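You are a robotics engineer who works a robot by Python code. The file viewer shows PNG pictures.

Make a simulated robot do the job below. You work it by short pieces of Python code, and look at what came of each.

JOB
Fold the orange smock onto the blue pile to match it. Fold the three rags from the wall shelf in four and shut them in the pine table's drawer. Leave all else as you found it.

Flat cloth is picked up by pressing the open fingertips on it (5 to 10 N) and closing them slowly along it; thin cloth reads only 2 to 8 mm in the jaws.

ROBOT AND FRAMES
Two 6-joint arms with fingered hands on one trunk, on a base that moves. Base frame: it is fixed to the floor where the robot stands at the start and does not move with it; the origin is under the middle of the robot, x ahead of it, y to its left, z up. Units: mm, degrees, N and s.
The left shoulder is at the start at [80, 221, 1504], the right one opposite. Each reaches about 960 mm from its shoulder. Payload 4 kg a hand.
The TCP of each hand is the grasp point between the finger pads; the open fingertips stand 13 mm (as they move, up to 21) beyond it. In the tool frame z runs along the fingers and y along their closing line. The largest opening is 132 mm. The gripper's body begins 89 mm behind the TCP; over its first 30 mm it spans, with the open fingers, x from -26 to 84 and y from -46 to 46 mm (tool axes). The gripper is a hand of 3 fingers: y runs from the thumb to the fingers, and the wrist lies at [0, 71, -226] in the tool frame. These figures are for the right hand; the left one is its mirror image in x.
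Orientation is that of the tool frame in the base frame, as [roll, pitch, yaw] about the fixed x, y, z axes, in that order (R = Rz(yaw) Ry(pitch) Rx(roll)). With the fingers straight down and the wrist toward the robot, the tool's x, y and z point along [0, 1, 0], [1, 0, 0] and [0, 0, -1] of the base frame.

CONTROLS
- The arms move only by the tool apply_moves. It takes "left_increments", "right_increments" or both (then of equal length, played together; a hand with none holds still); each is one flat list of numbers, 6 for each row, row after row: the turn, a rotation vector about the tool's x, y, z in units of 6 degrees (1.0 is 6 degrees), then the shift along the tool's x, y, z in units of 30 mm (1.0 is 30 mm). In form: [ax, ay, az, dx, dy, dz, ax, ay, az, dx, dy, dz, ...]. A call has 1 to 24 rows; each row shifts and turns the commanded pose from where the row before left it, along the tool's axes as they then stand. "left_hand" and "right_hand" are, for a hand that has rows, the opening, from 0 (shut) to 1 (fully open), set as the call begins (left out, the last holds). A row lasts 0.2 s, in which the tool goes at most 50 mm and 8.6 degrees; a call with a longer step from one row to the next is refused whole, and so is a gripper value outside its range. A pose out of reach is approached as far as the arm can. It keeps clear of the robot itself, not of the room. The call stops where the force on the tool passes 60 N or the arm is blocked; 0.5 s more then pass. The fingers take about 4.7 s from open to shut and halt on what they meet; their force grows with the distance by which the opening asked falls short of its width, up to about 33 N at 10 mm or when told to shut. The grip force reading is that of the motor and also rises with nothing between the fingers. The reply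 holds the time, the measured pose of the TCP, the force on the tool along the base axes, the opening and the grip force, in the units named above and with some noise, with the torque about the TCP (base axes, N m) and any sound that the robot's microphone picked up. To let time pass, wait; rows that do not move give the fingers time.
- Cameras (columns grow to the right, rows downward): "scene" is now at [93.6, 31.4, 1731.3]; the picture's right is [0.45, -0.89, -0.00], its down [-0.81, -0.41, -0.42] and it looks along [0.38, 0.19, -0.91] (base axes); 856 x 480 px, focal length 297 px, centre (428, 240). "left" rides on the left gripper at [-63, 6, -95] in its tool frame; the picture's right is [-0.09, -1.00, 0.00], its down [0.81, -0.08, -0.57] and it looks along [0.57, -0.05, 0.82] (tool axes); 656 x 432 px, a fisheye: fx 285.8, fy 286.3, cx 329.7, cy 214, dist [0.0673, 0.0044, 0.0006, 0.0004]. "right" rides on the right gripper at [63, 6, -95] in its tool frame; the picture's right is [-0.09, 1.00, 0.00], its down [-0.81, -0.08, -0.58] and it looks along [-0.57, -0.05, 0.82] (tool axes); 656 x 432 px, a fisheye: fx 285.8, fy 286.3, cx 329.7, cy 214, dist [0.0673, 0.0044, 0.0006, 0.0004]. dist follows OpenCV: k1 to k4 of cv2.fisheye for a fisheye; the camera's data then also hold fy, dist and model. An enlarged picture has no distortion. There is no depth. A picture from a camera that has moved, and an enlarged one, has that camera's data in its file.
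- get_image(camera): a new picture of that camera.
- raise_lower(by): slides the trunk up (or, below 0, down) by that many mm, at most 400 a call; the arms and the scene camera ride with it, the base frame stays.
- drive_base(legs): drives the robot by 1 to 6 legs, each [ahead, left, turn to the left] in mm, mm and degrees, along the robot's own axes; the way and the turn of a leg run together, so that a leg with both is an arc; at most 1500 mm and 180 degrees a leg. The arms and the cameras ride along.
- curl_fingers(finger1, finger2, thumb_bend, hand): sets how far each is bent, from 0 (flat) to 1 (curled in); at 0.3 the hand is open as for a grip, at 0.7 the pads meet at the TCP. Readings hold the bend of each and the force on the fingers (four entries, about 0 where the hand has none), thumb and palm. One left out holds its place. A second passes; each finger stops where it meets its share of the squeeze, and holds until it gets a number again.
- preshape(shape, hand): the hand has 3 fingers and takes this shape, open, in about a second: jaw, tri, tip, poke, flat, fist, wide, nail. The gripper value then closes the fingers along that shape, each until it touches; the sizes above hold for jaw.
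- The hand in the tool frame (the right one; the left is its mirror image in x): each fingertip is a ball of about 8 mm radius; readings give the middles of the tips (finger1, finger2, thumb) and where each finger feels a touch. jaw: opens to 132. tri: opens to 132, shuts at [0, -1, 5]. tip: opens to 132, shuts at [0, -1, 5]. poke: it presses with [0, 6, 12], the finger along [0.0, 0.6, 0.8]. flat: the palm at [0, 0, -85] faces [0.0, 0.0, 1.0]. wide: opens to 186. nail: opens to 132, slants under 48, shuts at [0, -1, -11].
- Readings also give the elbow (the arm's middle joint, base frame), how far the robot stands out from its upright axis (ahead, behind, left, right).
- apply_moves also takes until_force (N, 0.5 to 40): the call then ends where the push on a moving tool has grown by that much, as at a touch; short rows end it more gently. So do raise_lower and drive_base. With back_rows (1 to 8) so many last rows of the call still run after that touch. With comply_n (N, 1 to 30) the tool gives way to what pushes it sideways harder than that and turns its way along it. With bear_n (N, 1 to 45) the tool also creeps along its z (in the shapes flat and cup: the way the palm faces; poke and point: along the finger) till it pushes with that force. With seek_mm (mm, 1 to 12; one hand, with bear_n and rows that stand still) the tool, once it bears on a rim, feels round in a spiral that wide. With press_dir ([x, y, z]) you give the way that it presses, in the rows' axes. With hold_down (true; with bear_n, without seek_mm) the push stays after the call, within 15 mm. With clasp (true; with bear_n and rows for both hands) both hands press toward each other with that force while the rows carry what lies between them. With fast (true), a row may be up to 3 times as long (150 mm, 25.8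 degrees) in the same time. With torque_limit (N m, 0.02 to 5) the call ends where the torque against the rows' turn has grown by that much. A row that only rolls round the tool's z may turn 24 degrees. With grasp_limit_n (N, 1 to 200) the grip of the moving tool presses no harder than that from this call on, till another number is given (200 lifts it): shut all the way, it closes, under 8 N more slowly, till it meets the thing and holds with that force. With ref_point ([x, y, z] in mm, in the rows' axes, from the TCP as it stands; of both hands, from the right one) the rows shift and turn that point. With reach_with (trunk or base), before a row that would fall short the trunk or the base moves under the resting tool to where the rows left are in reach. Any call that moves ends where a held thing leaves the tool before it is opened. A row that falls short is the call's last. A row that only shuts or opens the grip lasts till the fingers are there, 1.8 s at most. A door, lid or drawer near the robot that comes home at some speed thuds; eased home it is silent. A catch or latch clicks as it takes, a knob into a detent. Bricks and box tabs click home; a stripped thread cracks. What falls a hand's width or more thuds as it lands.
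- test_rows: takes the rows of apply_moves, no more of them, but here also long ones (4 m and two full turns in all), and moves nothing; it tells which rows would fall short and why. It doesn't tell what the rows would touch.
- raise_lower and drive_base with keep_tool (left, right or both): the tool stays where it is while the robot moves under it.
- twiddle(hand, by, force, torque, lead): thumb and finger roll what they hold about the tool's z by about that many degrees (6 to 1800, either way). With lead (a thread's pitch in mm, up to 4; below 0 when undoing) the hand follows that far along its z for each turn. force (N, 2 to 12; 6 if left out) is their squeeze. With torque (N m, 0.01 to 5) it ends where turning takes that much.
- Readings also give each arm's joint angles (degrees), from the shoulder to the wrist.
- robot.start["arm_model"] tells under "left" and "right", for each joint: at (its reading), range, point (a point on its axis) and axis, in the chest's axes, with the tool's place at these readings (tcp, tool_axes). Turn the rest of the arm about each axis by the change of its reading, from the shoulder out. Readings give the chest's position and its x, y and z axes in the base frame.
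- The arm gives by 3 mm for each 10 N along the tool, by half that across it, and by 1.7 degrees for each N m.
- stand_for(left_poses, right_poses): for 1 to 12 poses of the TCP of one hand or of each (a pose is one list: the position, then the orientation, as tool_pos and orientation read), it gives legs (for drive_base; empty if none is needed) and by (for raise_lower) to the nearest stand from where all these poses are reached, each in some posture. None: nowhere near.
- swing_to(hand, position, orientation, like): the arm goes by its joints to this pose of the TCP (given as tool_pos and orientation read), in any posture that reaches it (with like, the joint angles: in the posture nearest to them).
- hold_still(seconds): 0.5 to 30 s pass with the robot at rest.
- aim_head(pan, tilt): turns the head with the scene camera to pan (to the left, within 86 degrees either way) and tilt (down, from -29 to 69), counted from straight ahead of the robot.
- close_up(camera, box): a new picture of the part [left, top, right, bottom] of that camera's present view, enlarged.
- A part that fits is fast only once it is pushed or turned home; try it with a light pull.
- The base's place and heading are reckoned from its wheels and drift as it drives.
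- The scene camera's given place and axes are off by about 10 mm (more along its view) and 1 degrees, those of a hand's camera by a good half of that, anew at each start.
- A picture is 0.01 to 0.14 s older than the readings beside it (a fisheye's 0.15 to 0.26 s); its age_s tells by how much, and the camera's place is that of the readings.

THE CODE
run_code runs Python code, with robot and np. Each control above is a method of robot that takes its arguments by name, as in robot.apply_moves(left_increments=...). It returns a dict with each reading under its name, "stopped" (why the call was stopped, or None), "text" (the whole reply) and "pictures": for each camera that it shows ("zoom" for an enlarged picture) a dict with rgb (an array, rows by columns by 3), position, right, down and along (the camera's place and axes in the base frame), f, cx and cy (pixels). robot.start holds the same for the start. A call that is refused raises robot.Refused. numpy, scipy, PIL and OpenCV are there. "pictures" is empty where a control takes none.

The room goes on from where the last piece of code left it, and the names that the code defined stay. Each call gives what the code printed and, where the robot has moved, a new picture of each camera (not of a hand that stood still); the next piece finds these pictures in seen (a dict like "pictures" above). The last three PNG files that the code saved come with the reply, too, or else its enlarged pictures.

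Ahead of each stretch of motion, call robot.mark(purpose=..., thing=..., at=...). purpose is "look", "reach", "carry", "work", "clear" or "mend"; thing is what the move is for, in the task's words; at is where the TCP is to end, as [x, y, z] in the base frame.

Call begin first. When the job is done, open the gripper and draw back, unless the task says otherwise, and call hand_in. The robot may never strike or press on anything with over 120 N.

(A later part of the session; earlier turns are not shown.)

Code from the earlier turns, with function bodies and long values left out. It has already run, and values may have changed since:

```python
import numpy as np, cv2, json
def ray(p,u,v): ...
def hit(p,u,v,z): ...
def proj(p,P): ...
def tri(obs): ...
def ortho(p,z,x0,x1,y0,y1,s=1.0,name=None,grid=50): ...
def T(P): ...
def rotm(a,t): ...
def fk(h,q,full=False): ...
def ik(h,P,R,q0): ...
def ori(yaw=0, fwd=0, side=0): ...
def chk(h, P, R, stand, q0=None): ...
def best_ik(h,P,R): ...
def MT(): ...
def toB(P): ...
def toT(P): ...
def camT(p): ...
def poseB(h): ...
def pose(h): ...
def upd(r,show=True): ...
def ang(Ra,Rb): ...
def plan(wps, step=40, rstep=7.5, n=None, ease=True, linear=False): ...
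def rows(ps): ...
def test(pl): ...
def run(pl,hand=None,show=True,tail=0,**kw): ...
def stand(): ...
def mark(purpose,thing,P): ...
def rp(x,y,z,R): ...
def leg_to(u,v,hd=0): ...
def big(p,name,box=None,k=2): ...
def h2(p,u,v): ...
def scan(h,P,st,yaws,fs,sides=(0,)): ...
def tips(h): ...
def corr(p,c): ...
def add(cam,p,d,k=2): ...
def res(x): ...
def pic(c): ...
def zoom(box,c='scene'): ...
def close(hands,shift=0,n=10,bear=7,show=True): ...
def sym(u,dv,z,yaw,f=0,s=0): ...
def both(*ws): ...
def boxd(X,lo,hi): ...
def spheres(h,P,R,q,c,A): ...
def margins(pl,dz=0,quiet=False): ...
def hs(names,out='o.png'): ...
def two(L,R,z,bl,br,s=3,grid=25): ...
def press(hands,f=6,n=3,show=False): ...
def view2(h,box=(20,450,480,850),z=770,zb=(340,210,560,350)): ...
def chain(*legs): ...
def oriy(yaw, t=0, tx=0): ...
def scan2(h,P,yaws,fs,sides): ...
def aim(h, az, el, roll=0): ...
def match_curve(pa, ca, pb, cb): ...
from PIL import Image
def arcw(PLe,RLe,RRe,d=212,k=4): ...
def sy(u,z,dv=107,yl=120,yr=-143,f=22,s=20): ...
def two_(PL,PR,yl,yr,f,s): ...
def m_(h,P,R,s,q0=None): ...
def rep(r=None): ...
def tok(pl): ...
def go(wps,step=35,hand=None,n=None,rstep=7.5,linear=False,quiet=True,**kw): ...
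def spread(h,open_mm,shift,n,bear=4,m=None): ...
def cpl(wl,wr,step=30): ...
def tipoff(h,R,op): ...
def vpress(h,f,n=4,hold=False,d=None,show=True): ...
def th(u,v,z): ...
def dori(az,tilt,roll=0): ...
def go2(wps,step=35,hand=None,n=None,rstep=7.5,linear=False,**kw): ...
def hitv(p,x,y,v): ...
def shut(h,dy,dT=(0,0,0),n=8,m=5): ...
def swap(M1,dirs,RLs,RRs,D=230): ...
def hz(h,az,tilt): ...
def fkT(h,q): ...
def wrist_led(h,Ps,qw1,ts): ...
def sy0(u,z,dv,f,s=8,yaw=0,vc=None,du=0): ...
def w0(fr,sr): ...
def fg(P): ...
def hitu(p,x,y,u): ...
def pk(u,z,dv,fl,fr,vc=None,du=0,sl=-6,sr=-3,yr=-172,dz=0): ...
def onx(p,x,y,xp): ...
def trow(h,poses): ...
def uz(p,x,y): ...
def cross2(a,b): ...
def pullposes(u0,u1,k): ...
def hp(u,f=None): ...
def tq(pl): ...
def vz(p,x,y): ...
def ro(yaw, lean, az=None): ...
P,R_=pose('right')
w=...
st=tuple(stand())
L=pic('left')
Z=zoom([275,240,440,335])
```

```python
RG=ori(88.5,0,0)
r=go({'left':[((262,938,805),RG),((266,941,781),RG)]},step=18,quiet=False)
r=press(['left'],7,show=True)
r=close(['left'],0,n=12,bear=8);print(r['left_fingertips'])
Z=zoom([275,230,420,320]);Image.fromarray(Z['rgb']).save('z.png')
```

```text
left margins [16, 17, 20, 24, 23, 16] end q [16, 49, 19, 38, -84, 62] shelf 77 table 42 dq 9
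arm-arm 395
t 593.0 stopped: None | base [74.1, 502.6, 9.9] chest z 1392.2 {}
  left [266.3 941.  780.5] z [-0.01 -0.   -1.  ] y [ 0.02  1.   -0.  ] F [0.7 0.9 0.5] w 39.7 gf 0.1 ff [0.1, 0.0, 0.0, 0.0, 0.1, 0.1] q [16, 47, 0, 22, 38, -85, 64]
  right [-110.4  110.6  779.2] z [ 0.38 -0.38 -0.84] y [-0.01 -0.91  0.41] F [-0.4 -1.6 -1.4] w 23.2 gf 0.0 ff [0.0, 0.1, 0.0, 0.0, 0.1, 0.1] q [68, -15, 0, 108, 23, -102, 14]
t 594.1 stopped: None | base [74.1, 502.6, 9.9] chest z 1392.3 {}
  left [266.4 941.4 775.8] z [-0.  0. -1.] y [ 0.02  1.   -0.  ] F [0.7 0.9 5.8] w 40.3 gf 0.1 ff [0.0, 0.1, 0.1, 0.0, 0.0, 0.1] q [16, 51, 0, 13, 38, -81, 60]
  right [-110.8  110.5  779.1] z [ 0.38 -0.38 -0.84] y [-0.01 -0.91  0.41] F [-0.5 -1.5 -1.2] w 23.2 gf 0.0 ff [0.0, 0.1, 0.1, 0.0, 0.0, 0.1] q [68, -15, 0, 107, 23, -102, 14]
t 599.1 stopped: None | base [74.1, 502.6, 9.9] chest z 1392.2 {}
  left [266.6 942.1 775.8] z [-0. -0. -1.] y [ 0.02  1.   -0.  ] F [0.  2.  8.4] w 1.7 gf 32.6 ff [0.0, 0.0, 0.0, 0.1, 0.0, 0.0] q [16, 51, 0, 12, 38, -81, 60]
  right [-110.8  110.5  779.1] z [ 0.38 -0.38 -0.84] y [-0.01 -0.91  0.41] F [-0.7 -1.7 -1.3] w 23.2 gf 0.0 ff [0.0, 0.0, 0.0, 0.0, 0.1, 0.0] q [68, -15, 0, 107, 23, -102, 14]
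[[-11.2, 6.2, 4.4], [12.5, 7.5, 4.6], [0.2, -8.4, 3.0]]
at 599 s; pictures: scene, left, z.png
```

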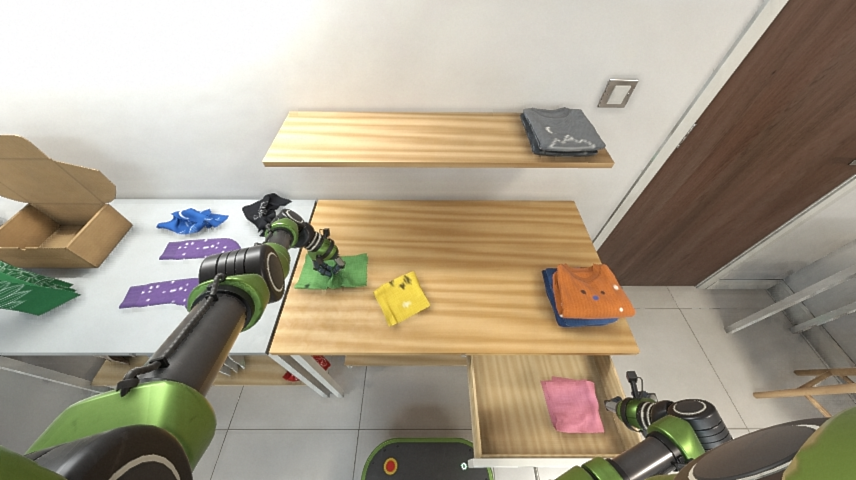

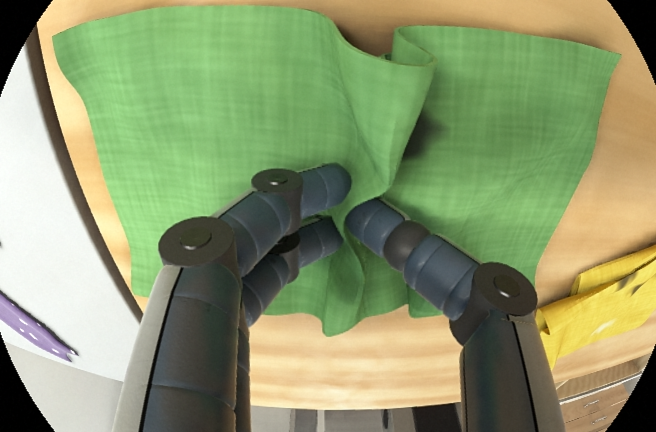

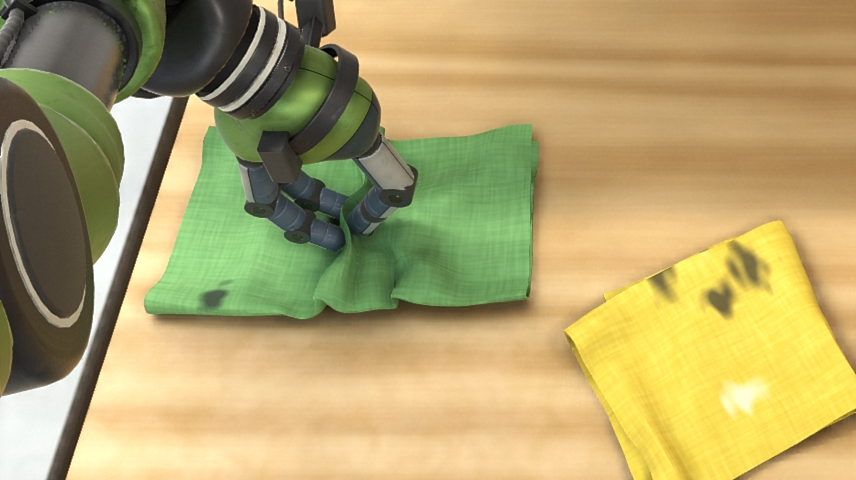

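```python
ZL=zoom([320,0,460,120],'left');Image.fromarray(ZL['rgb']).save('zl0.png')
mark('work','green rag',(255,935,930))
P,_=pose('left')
r=go({'left':[(P+[-2,0,62],RG)]},step=12)
Z=zoom([275,225,420,315]);Image.fromarray(Z['rgb']).save('z.png')
```

```text
left margins [10, 0, -99, -278, -277, -276, -276, -275] end q [16, 400, 45, 38, -98, -287] shelf 32 table 40 dq 363
Traceback (most recent call last):
  File "code276", line 4, in <module>
    r=go({'left':[(P+[-2,0,62],RG)]},step=12)
  File "code129", line 12, in go
    assert margins(pl,quiet=quiet),'path not ok'
           ~~~~~~~^^^^^^^^^^^^^^^^
AssertionError: path not ok
at 599 s; pictures: zl0.png
```

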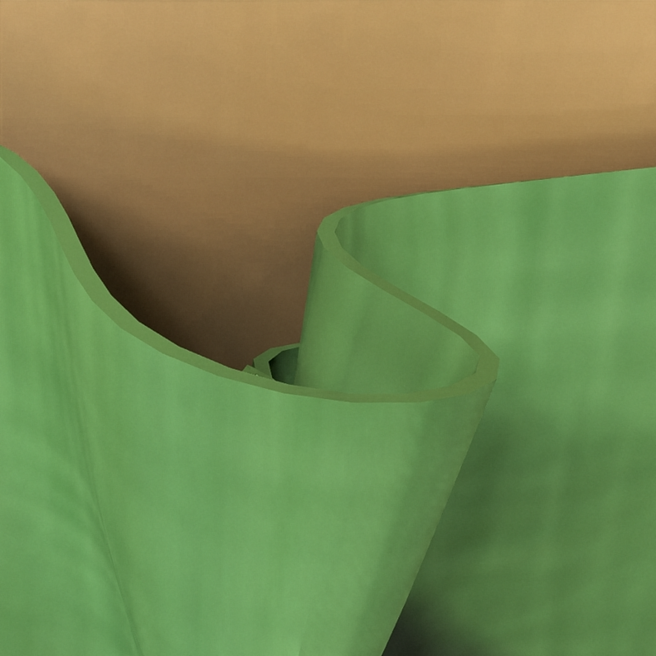

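```python
r=go2({'left':[(P+[-4,0,62],RG)]},step=12)
Z=zoom([275,225,420,315]);Image.fromarray(Z['rgb']).save('z.png')
```

```text
left margins [10, -99, -99, -278, -277, -276, -275, -275] end q [16, 399, 46, 38, -98, -287] shelf 36 table 40 dq 350
arm-arm 428
t 601.9 stopped: None | base [74.1, 502.6, 9.9] chest z 1392.0 {}
  left [261.4 941.4 834.4] z [-0. -0. -1.] y [ 0.03  1.   -0.  ] F [0.4 0.7 0.2] w 1.7 gf 32.6 ff [0.1, 0.1, 0.1, 0.0, 0.0, 0.0] q [16, 38, 0, 48, 38, -99, 73]
  right [-110.4  110.6  779.1] z [ 0.38 -0.38 -0.84] y [-0.01 -0.91  0.41] F [-0.8 -1.5 -1.1] w 23.2 gf 0.1 ff [0.0, 0.1, 0.0, 0.0, 0.0, 0.0] q [68, -15, 0, 108, 23, -102, 14]
at 602 s; pictures: scene, left, z.png
```

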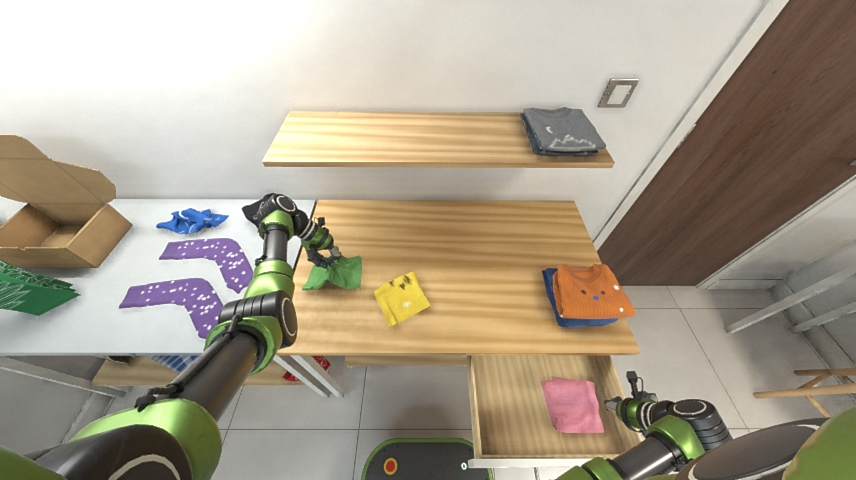

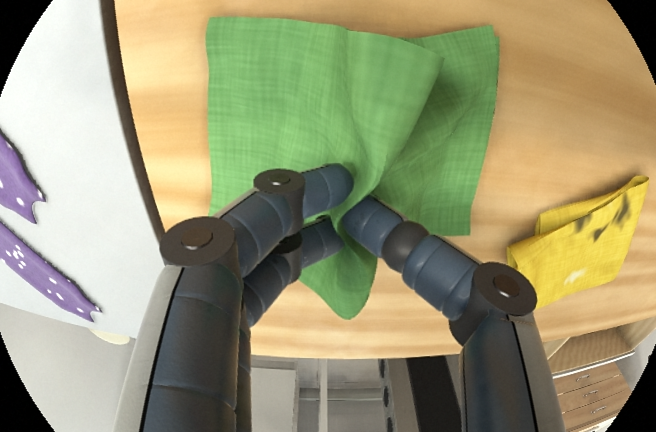

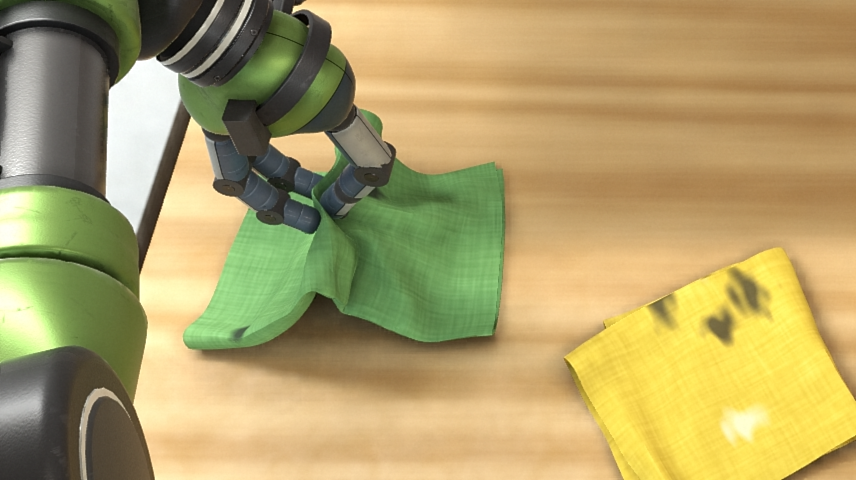

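```python
r=go({'left':[((255,938,890),ori(89,3,0)),((240,920,928),ori(90,6,0)),((200,850,936),ori(92,6,0))]},step=16,quiet=False)
Z=zoom([310,225,420,315]);Image.fromarray(Z['rgb']).save('z.png')
ZL=zoom([220,10,480,340],'left');Image.fromarray(ZL['rgb']).save('zl.png')
```

```text
left margins [15, 13, 11, 10, 8, 6, 5, 5, 5, 5, 5, 5, 6, 6] end q [9, 21, 94, 43, -109, 97] shelf 60 table 101 dq 5
arm-arm 333
t 605.1 stopped: None | base [74.1, 502.6, 9.9] chest z 1392.0 {}
  left [199.8 849.7 936. ] z [ 0.1   0.   -0.99] y [-0.03  1.    0.  ] F [0.2 0.7 0.2] w 1.7 gf 32.6 ff [0.1, 0.0, 0.0, 0.0, 0.0, 0.1] q [9, 20, 0, 94, 43, -109, 96]
  right [-110.5  110.3  778.9] z [ 0.38 -0.38 -0.84] y [-0.01 -0.91  0.41] F [-0.5 -1.6 -0.8] w 23.2 gf 0.0 ff [0.0, 0.0, 0.0, 0.1, 0.0, 0.0] q [68, -15, 0, 108, 23, -102, 14]
at 605 s; pictures: scene, left, z.png, zl.png
```

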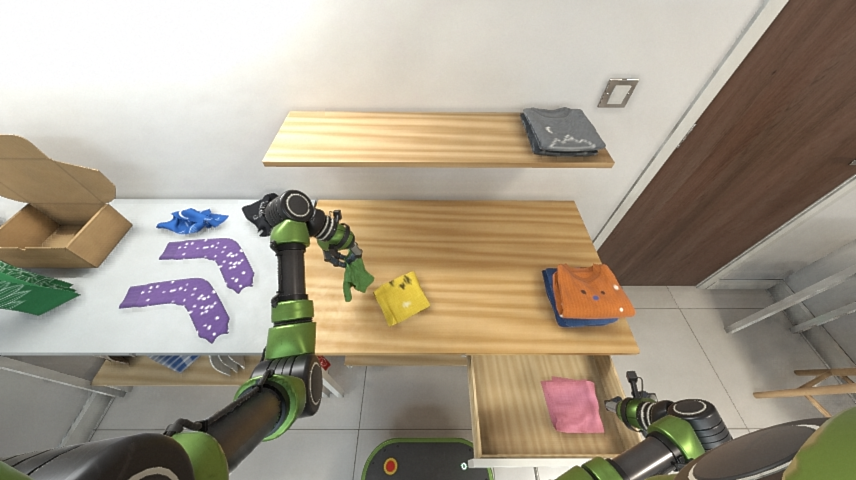

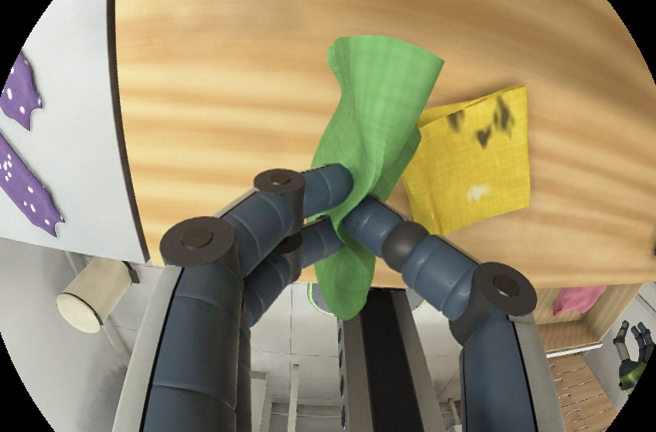

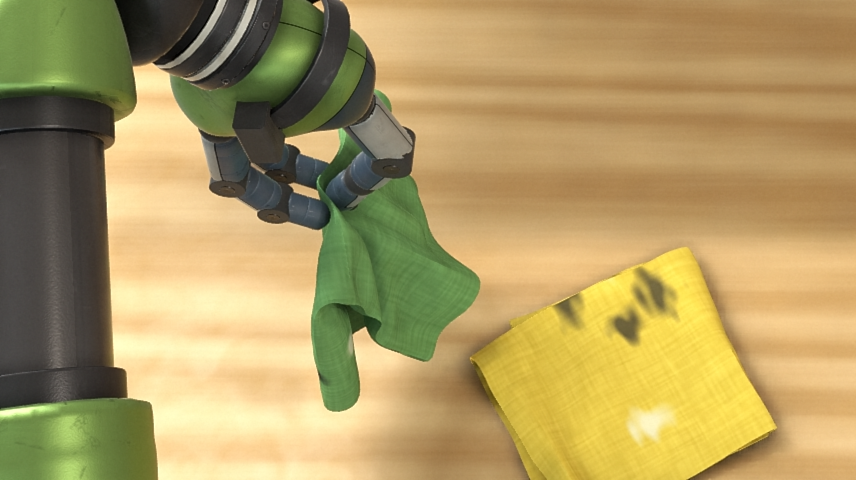

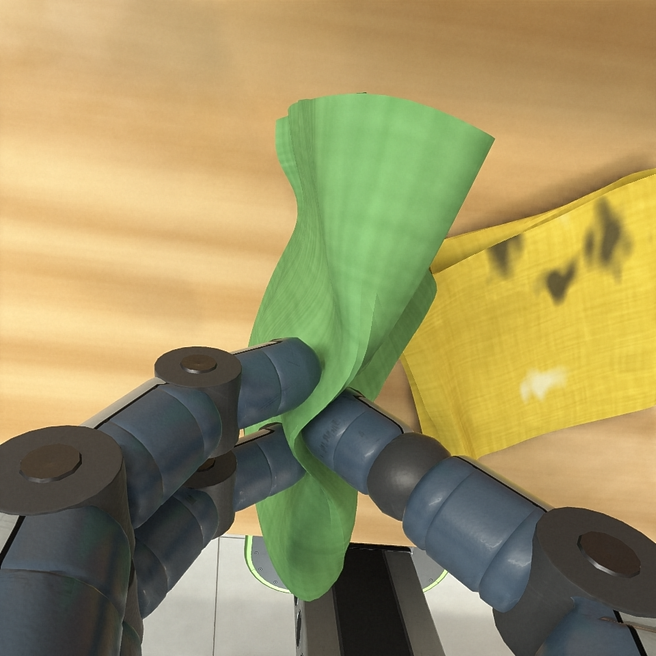

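```python
P,R_=pose('left')
print('far crest',tri([(ZL,494,138),(Z,386,97)])[0]-P,tri([(ZL,494,138),(Z,386,97)])[1])
print('near crest',tri([(ZL,308,598),(Z,335,303)])[0]-P,tri([(ZL,308,598),(Z,335,303)])[1])
for nm,(x,y) in [('A',(480,280)),('B',(428,360)),('C',(340,410)),('D',(378,330))]:
    for z in(790,805,820):
        X=hit(Z,x,y,z);print(nm,(X-P).round(),proj(ZL,X[None]).round())
R=pic('right')
ZR=zoom([0,0,120,120],'right');Image.fromarray(R['rgb']).save('r.png')
Z2=zoom([335,245,385,305]);Image.fromarray(Z2['rgb']).save('z.png')
```

```text
far crest [ 60.15439499 -23.93427809   2.58676883] [0.20127698331824578, 0.20127698331823654]
near crest [-62.67244257 -12.0824414   -7.54506923] [3.249386948739486, 3.2493869487396783]
A [  35.  -57. -146.] [[421. 226.]]
A [  26.  -60. -131.] [[431. 251.]]
A [  17.  -63. -116.] [[443. 279.]]
B [ -20.  -33. -146.] [[351. 331.]]
B [ -28.  -36. -131.] [[359. 356.]]
B [ -36.  -40. -116.] [[368. 383.]]
C [ -52.   13. -146.] [[259. 378.]]
C [ -59.    9. -131.] [[265. 403.]]
C [ -67.    4. -116.] [[272. 430.]]
D [   0.   -0. -146.] [[294. 287.]]
D [  -8.   -5. -131.] [[302. 312.]]
D [ -17.   -9. -116.] [[309. 339.]]
at 606 s; pictures: r.png, z.png
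```

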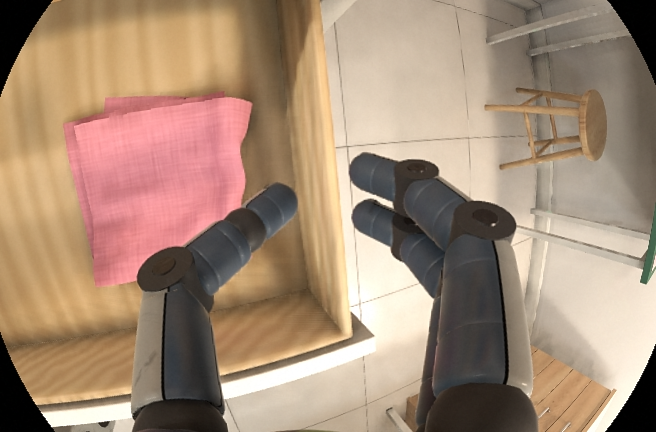

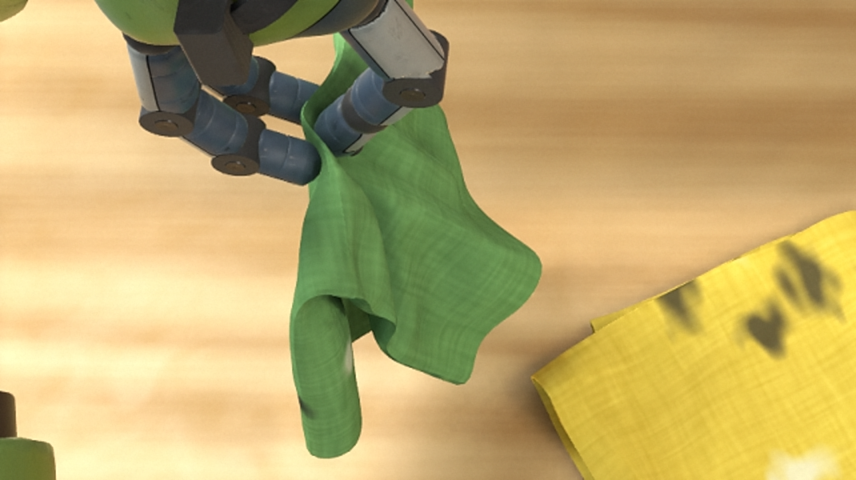

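```python
car=[((70,765,936),ori(94,10,-3)),((-55,675,922),ori(96,10,-6)),((-103,625,855),ori(97,5,-5)),((-110,580,803),ori(97,1,-3))]
lay=[((-110,520,787),ori(97,0,0)),((-110,460,766),ori(97,0,2)),((-110,410,727),ori(97,0,4)),((-110,372,693),ori(97,0,6)),((-110,335,670),ori(97,0,8))]
pl=plan({'left':car+lay},step=30);margins(pl);print(tq(pl))
```

```text
left margins [6, 6, 7, 8, 9, 11, 13, 16, 15, 13, 11, 11, 12, 16, 20, 25, 30, 34, 30, 26, 23, 21, 19, 18, 17, 17, 16, 16] end q [-68, 27, 39, 13, -36, 155] shelf 120 table 16 dq 11
arm-arm 51
ok
at 606 s; pictures: scene
```

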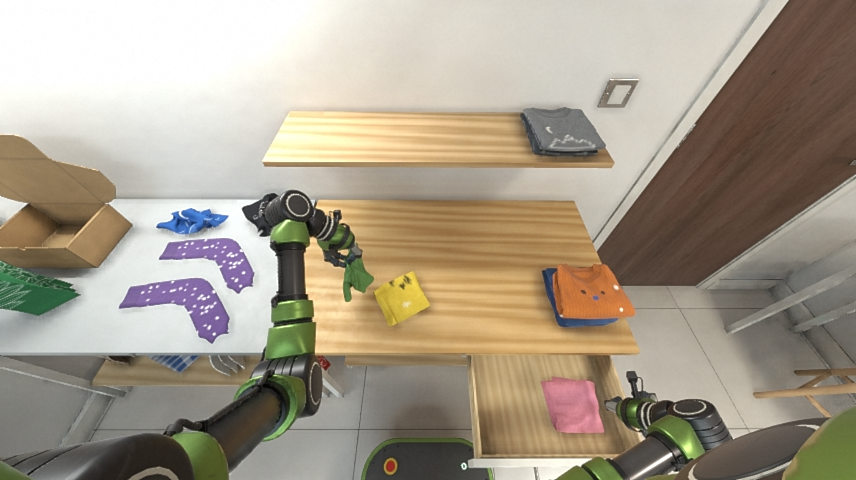

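```python
mark('carry','green rag',(-110,335,670))
pl1=plan({'left':car},step=32,ease=False)
full=plan({'left':car+lay[:3]},step=11,ease=False)['left']
# one flowing path: quick carry, slower from the wall on
Ps=np.array([p for p,_ in full]);keep=[0];acc=0
for i in range(1,len(full)):
    acc+=np.linalg.norm(Ps[i]-Ps[i-1]);lim=(12 if len(keep)==1 else 22 if len(keep)==2 else 32) if Ps[i][1]>600 else 19
    if acc>=lim-2 or i==len(full)-1:keep.append(i);acc=0
pl={'left':[full[i] for i in keep]};print(len(keep));assert margins(pl,quiet=True) and tok(pl)
r=run(pl)
Z=zoom([455,345,615,465]);Image.fromarray(Z['rgb']).save('z.png')
```

```text
26
t 612.9 stopped: None | base [74.1, 502.6, 9.9] chest z 1392.0 {}
  left [-108.6  408.7  727.7] z [ 0.    0.07 -1.  ] y [-0.13  0.99  0.07] F [0.8 0.7 0.1] w 1.7 gf 33.0 ff [0.0, 0.0, 0.0, 0.1, 0.0, 0.1] q [-63, 7, 0, 78, 15, -52, 154]
  right [-110.6  109.8  778.6] z [ 0.38 -0.38 -0.84] y [-0.01 -0.91  0.41] F [-0.5 -1.8 -1.6] w 23.2 gf 0.1 ff [0.0, 0.0, 0.1, 0.0, 0.1, 0.1] q [67, -14, 0, 107, 23, -102, 15]
at 613 s; pictures: scene, left, z.png
```

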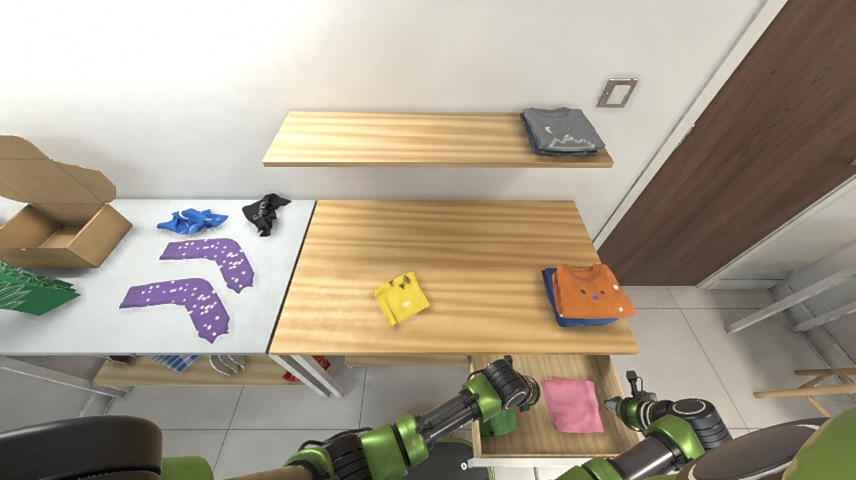

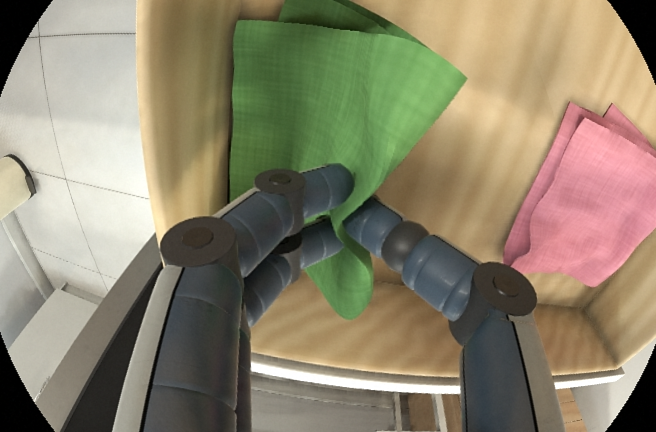

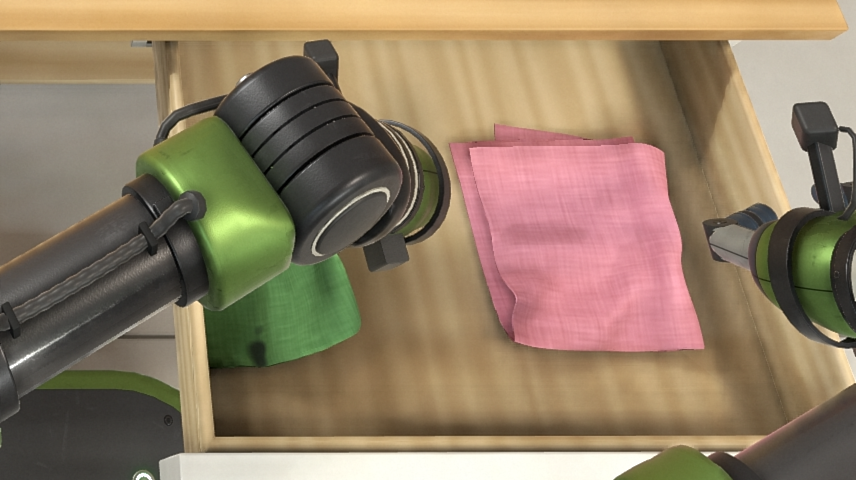

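```python
L=pic('left');print(hit(L,236,20,655).round(),hit(L,284,2,650).round(),hit(L,229,190,655).round())
r=go({'left':[((-110,374,694),ori(97,0,6)),((-110,348,672),ori(97,0,8)),((-110,328,665),ori(97,0,9))]},step=12)
Z=zoom([455,345,615,465]);Image.fromarray(Z['rgb']).save('z.png')
L=pic('left');ortho(L,655,-200,10,290,500,3.2,'o.png',25);
```

```text
[-47. 485. 655.] [-34. 461. 650.] [-154.  482.  655.]
t 615.7 stopped: None | base [74.1, 502.6, 9.9] chest z 1392.0 {}
  left [-110.2  327.8  665.1] z [ 0.    0.16 -0.99] y [-0.12  0.98  0.15] F [0.6 0.6 1. ] w 1.7 gf 33.2 ff [0.0, 0.0, 0.0, 0.1, 0.1, 0.1] q [-68, 31, 0, 32, 13, -33, 155]
  right [-110.6  109.7  778.6] z [ 0.38 -0.38 -0.84] y [-0.01 -0.91  0.41] F [-0.8 -1.2 -1.4] w 23.2 gf 0.1 ff [0.0, 0.0, 0.1, 0.1, 0.1, 0.0] q [67, -15, 0, 108, 23, -102, 15]
at 616 s; pictures: scene, left, z.png, o.png
```

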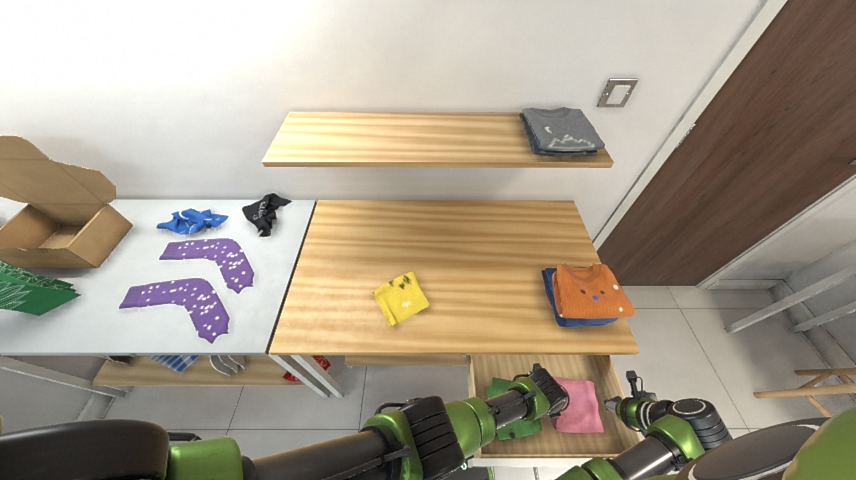

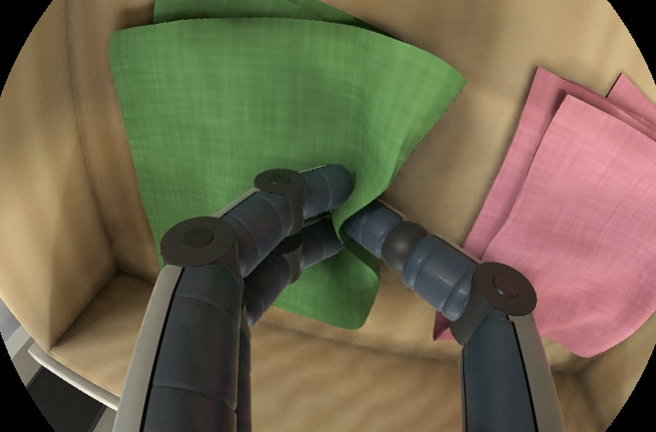

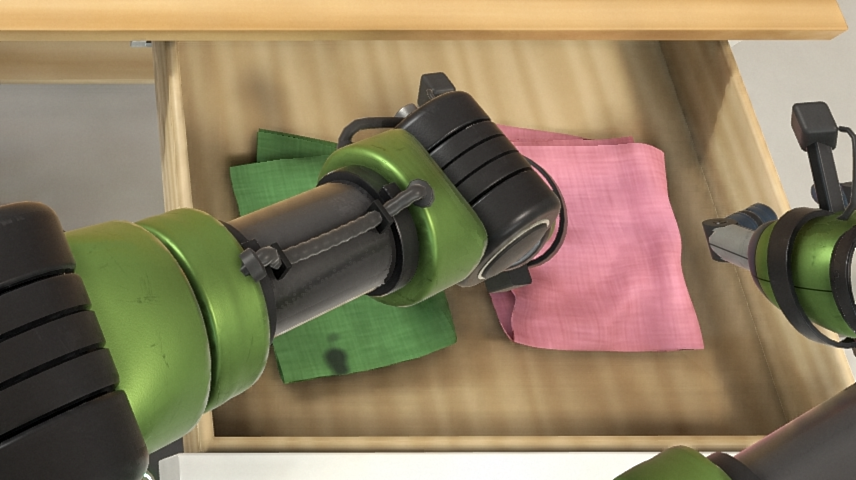

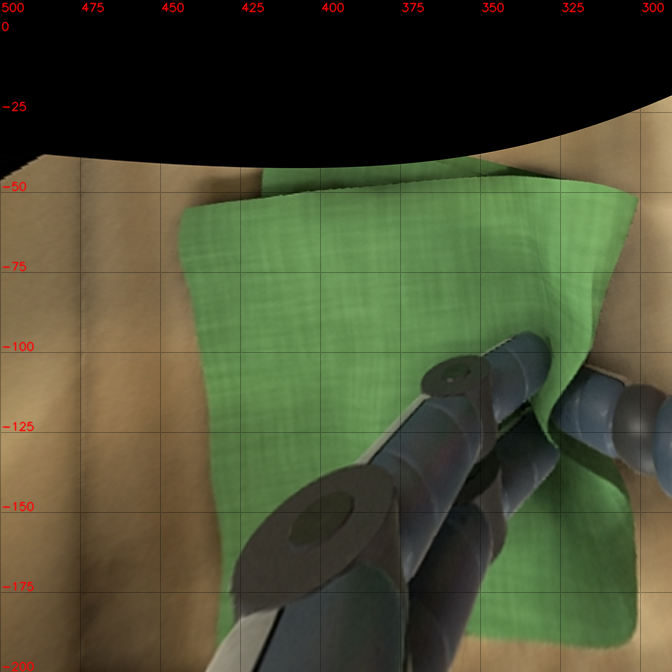

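```python
P,R_=pose('left')
mark('clear','green rag',P+[0,0,120])
A=np.zeros((6,6));A[:5,3:]=(R_.T@np.array([1,-9,6.]))/5/30
r=upd(robot.apply_moves(left_increments=A.ravel().tolist(),left_hand=24/132))
Z=zoom([360,255,450,335]);ortho(Z,768,50,300,580,830,3.2,'o.png',25);Image.fromarray(Z['rgb']).save('z.png');ZY=Z
```

```text
t 617.5 stopped: None | base [74.1, 502.6, 9.9] chest z 1392.0 {}
  left [-109.2  318.8  670.6] z [-0.    0.16 -0.99] y [-0.12  0.98  0.15] F [0.4 0.4 0.4] w 24.1 gf 0.0 ff [0.0, 0.0, 0.1, 0.1, 0.1, 0.1] q [-68, 33, 0, 29, 13, -32, 155]
  right [-110.5  109.7  778.5] z [ 0.38 -0.38 -0.84] y [-0.01 -0.91  0.41] F [-0.5 -1.3 -1.3] w 23.2 gf 0.0 ff [0.1, 0.0, 0.1, 0.1, 0.1, 0.0] q [67, -15, 0, 108, 23, -102, 15]
at 618 s; pictures: scene, left, o.png, z.png
```

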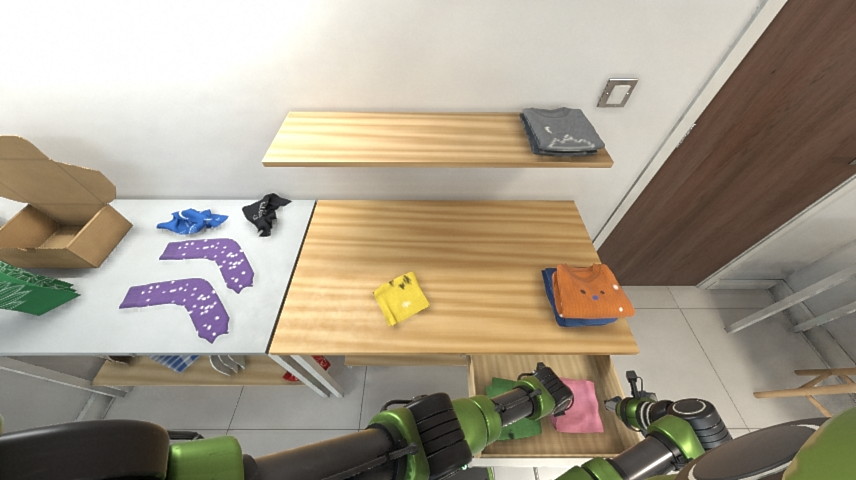

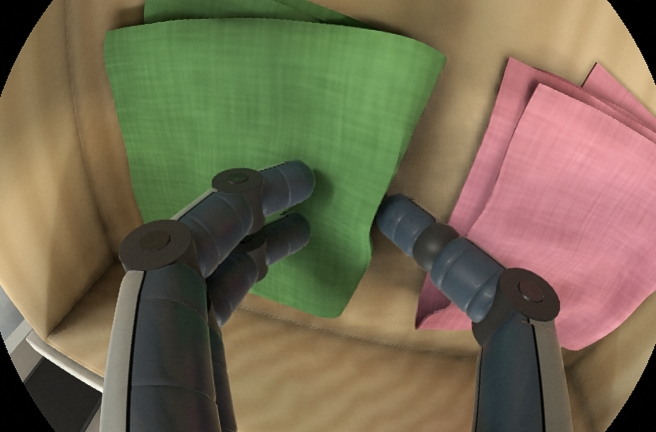

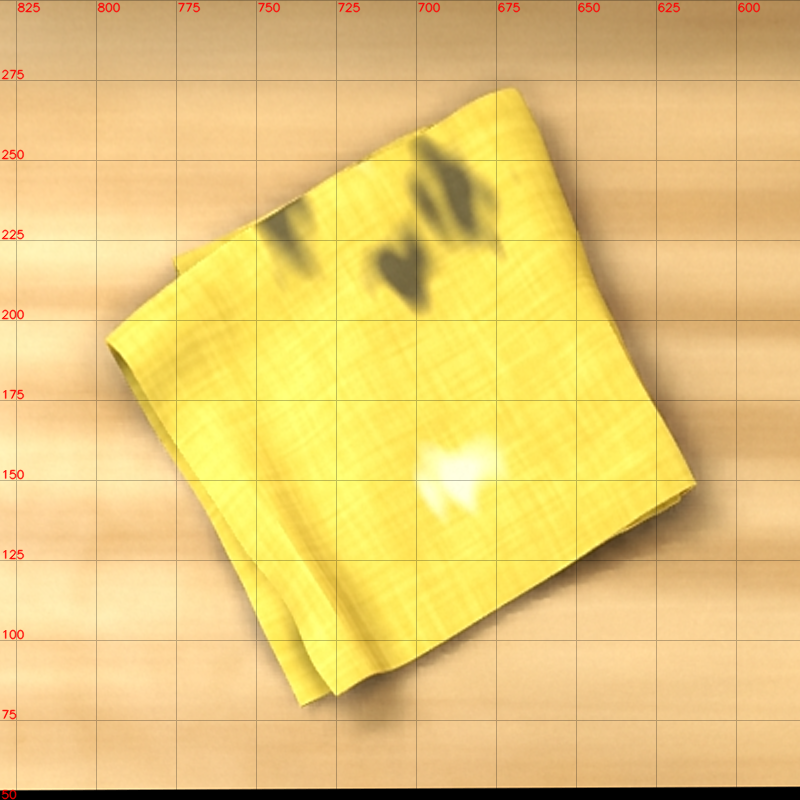

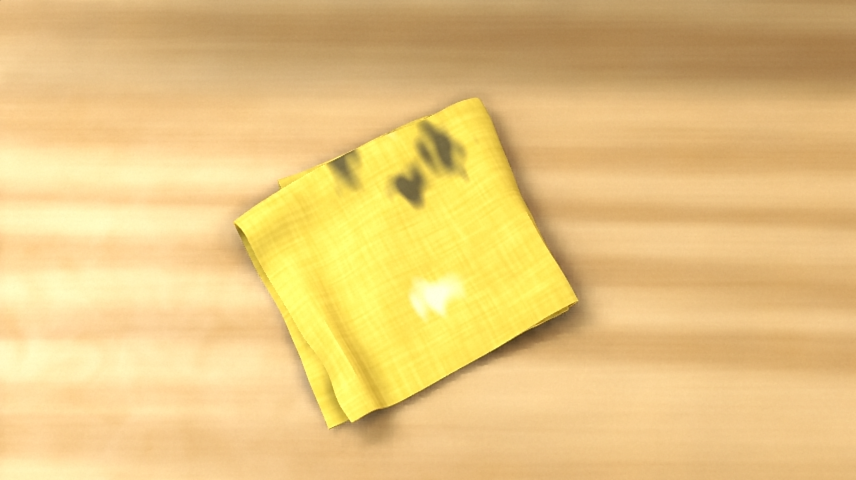

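```python
P,R_=pose('left');RY=ori(114.5,0,0);PY=np.array([202,656,0.])
w=[(P+[0,-4,22],R_),((-110,335,775),ori(98,0,4)),((-50,440,835),ori(103,3,0)),((90,585,845),ori(110,3,0)),((185,647,828),ori(114,0,0)),(PY+[0,0,806],RY)]
pl=plan({'left':w},step=36);assert margins(pl) and tok(pl)
r=run({'left':pl['left'][:5]})
mark('reach','yellow rag',PY+[0,0,777])
r=run({'left':[pose('left')]+pl['left'][5:]},hand=30/132)
Z=zoom([460,350,625,465]);ortho(Z,654,-230,10,85,495,2.2,'o2.png',25)
L=pic('left');ortho(L,768,50,300,580,830,3.2,'o.png',25);print(tips('left'))
```

```text
left margins [15, 13, 11, 11, 10, 12, 14, 17, 20, 24, 27, 31, 34, 37, 40, 40, 41, 43, 45] end q [-14, 19, 74, 33, -70, 123] shelf 157 table 21 dq 14
arm-arm 46
t 619.0 stopped: None | base [74.2, 502.6, 9.9] chest z 1392.0 {}
  left [-110.2  335.6  776.6] z [-0.    0.07 -1.  ] y [-0.14  0.99  0.07] F [0.5 0.3 0.3] w 24.1 gf 0.0 ff [0.0, 0.0, 0.1, 0.0, 0.0, 0.0] q [-67, 17, 0, 74, 10, -56, 161]
  right [-110.5  109.3  778.3] z [ 0.38 -0.38 -0.84] y [-0.01 -0.91  0.41] F [-0.4 -1.3 -1.6] w 23.2 gf 0.2 ff [0.0, 0.1, 0.0, 0.0, 0.0, 0.0] q [67, -14, 0, 107, 23, -102, 15]
t 622.8 stopped: None | base [74.1, 502.6, 9.9] chest z 1391.9 {}
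  left [203.2 655.8 805.9] z [ 0.  0. -1.] y [-0.41  0.91 -0.  ] F [0.1 0.2 0.1] w 29.3 gf 0.0 ff [0.1, 0.0, 0.0, 0.1, 0.0, 0.0] q [-14, 19, 0, 75, 33, -70, 123]
  right [-110.5  110.   778.7] z [ 0.38 -0.38 -0.84] y [-0.01 -0.91  0.41] F [-0.5 -1.2 -1.5] w 23.2 gf 0.1 ff [0.0, 0.0, 0.0, 0.1, 0.1, 0.0] q [68, -15, 0, 108, 23, -102, 14]
[[204.4572795  682.01976007 800.84156982]
 [183.25736515 671.61515992 801.35918679]
 [212.85627222 634.04689572 801.99967469]]
at 623 s; pictures: scene, left, o2.png, o.png
```

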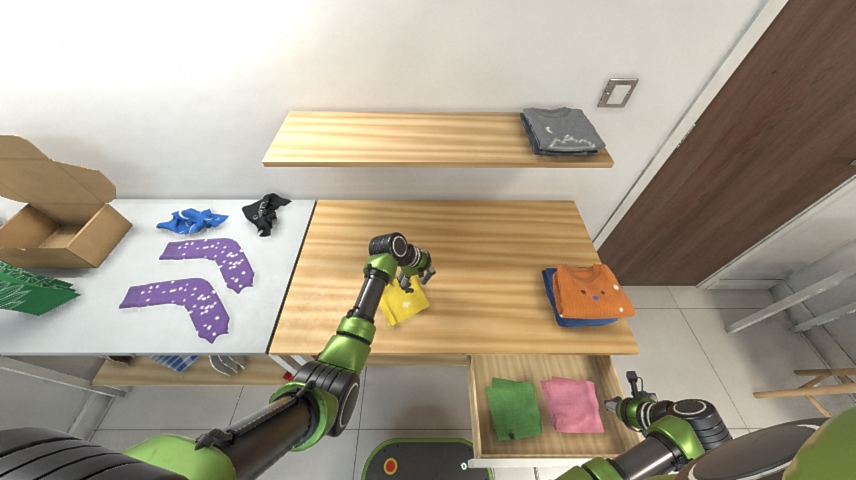

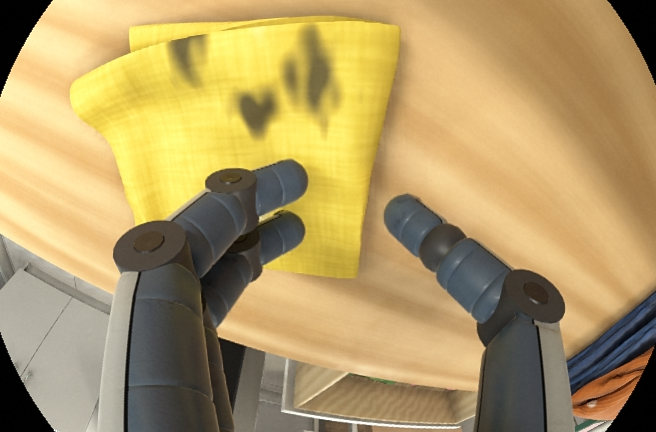

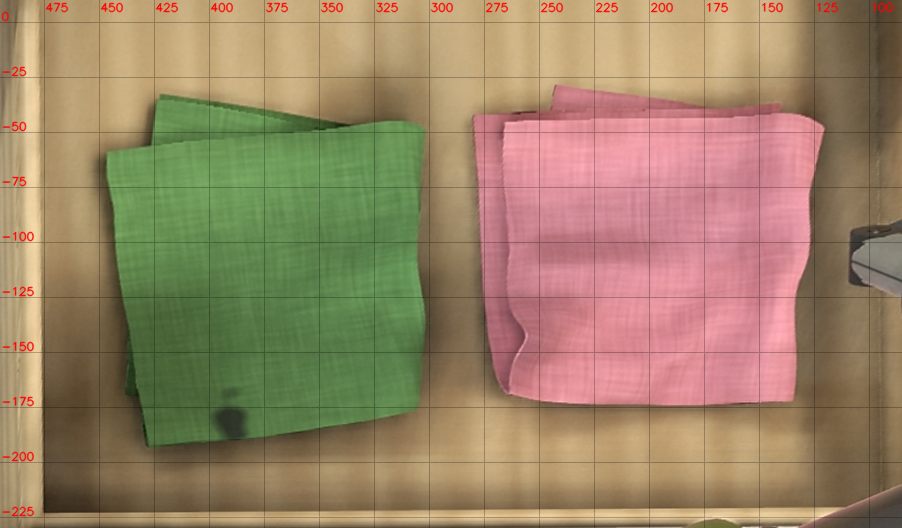

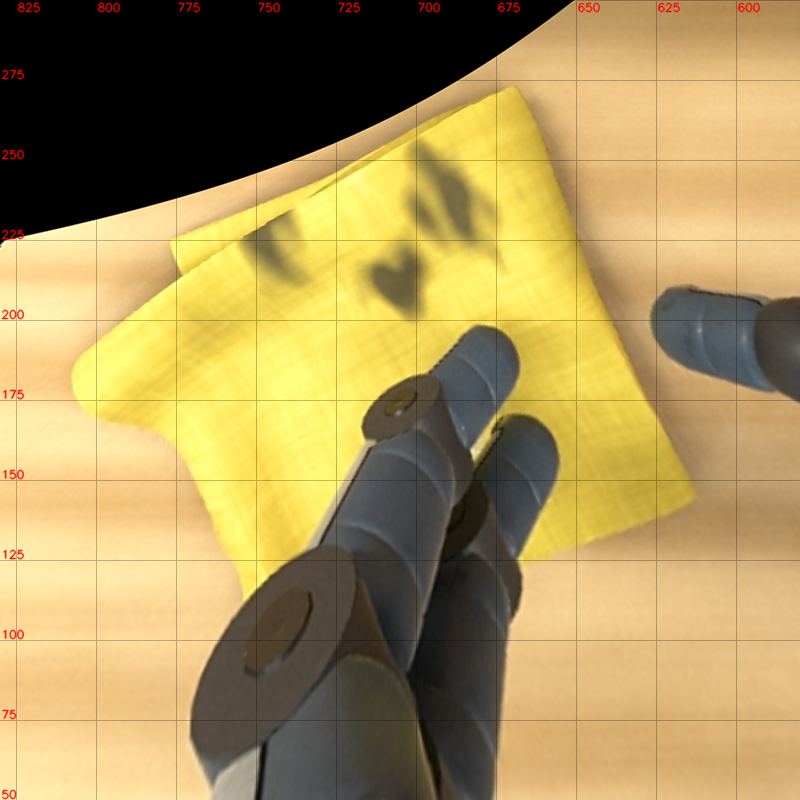

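```python
r=go({'left':[(PY+[0,0.5,782],RY)]},step=10)
r=press(['left'],6,show=True)
r=close(['left'],13,n=11,bear=7);print(r['left_fingertips'])
ZL=zoom([250,20,480,320],'left');Image.fromarray(ZL['rgb']).save('zl.png')
Z=zoom([365,255,455,335]);Image.fromarray(Z['rgb']).save('z.png')
```

```text
t 624.1 stopped: None | base [74.2, 502.6, 9.9] chest z 1391.9 {}
  left [202.3 656.6 781.8] z [-0. -0. -1.] y [-0.42  0.91 -0.  ] F [-0.2  0.9  0.8] w 29.3 gf 0.1 ff [0.1, 0.0, 0.1, 0.0, 0.0, 0.0] q [-14, 19, 0, 71, 34, -66, 120]
  right [-110.4  110.   778.7] z [ 0.38 -0.38 -0.84] y [-0.01 -0.91  0.41] F [-0.5 -1.2 -1.5] w 23.2 gf 0.0 ff [0.1, 0.0, 0.0, 0.1, 0.0, 0.1] q [68, -14, 0, 108, 23, -102, 14]
t 625.0 stopped: None | base [74.2, 502.6, 9.9] chest z 1392.0 {}
  left [202.3 656.5 777.1] z [-0. -0. -1.] y [-0.42  0.91 -0.  ] F [-0.1  0.9  4.4] w 29.6 gf 0.1 ff [0.0, 0.0, 0.0, 0.0, 0.0, 0.1] q [-14, 19, 0, 70, 34, -65, 120]
  right [-110.6  110.   778.9] z [ 0.38 -0.38 -0.84] y [-0.01 -0.91  0.41] F [-0.5 -1.3 -1.5] w 23.2 gf 0.0 ff [0.0, 0.0, 0.1, 0.0, 0.1, 0.1] q [68, -14, 0, 107, 23, -102, 14]
t 627.4 stopped: None | base [74.2, 502.6, 9.9] chest z 1392.0 {}
  left [207.8 644.3 777.4] z [ 0. -0. -1.] y [-0.42  0.91 -0.  ] F [-0.5  1.9  6.3] w 0.0 gf 33.3 ff [0.0, 0.0, 0.1, 0.0, 0.0, 0.0] q [-15, 20, 0, 68, 34, -64, 120]
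  right [-110.6  110.   778.9] z [ 0.38 -0.38 -0.84] y [-0.01 -0.91  0.41] F [-0.5 -1.1 -1.4] w 23.2 gf 0.0 ff [0.0, 0.0, 0.0, 0.0, 0.0, 0.0] q [67, -14, 0, 107, 23, -102, 14]
[[-12.3, 9.0, 5.3], [12.0, 9.2, 5.2], [0.4, -6.0, 4.7]]
at 627 s; pictures: scene, left, zl.png, z.png
```

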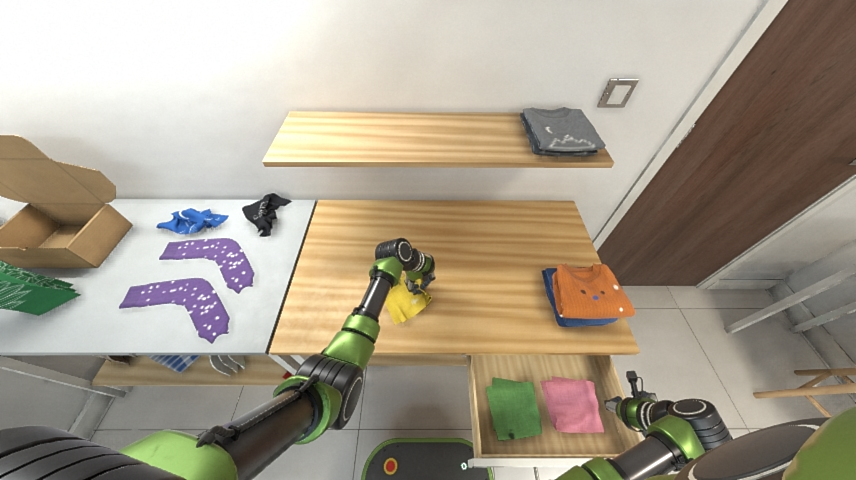

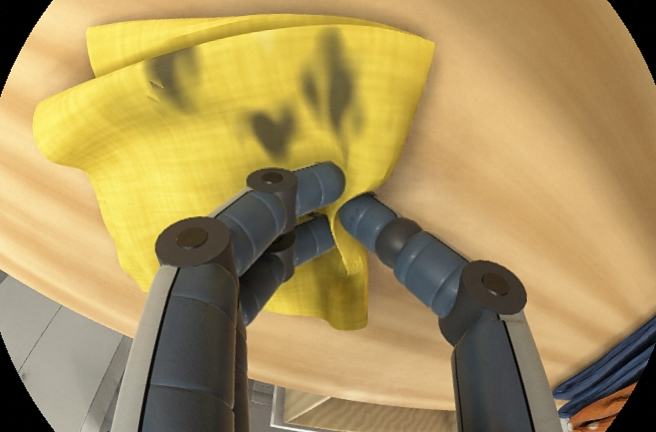

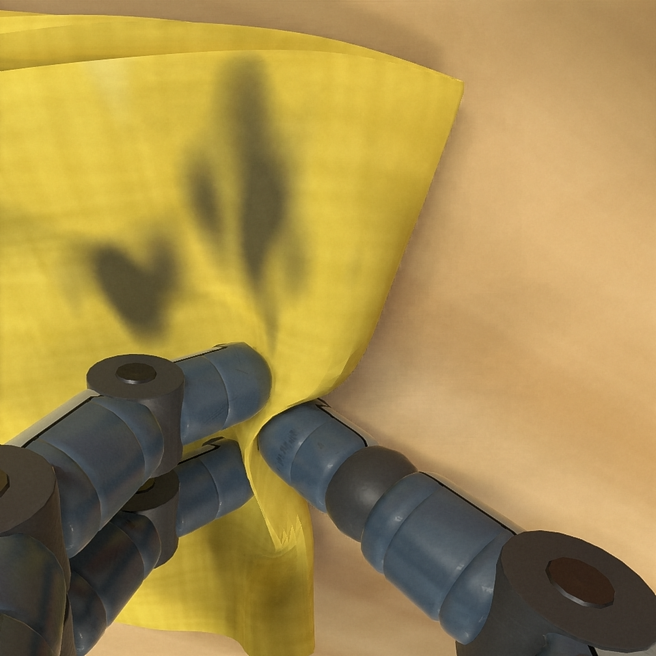

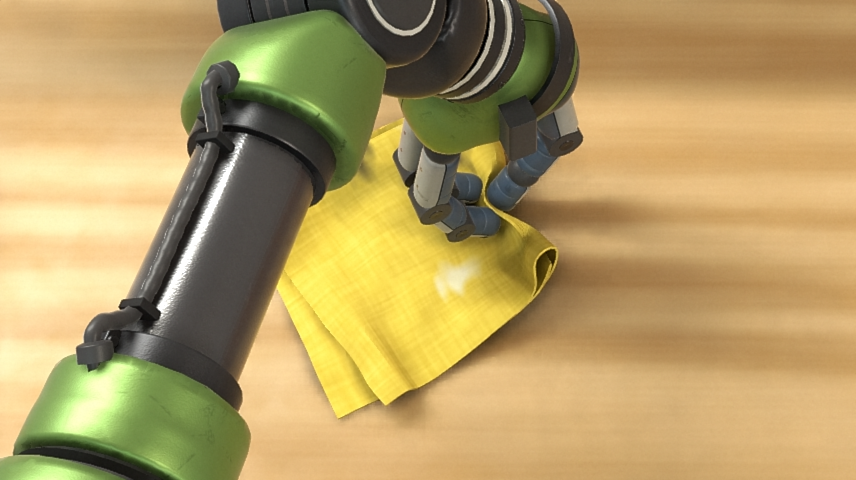

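```python
mark('carry','yellow rag',(-110,320,690))
P,_=pose('left');e1=np.array([-0.415,0.91,0])
r=go({'left':[(P+[0,0,30]+e1*3,RY),(P+[0,0,68]+e1*18,RY)]},step=12)
ZL=zoom([150,0,480,330],'left');Image.fromarray(ZL['rgb']).save('zl.png')
Z=zoom([365,255,455,335]);Image.fromarray(Z['rgb']).save('z.png')
```

```text
t 629.4 stopped: None | base [74.1, 502.6, 9.9] chest z 1392.0 {}
  left [199.7 661.2 842.3] z [ 0.   -0.01 -1.  ] y [-0.42  0.91 -0.01] F [ 0.2  0.7 -0.2] w 0.0 gf 33.2 ff [0.0, 0.0, 0.1, 0.0, 0.0, 0.0] q [-13, 18, 0, 82, 32, -75, 126]
  right [-110.5  110.   778.8] z [ 0.38 -0.38 -0.84] y [-0.01 -0.91  0.41] F [-0.6 -1.3 -1.4] w 23.2 gf 0.0 ff [0.0, 0.0, 0.0, 0.0, 0.0, 0.1] q [68, -14, 0, 108, 23, -102, 14]
at 629 s; pictures: scene, left, zl.png, z.png
```

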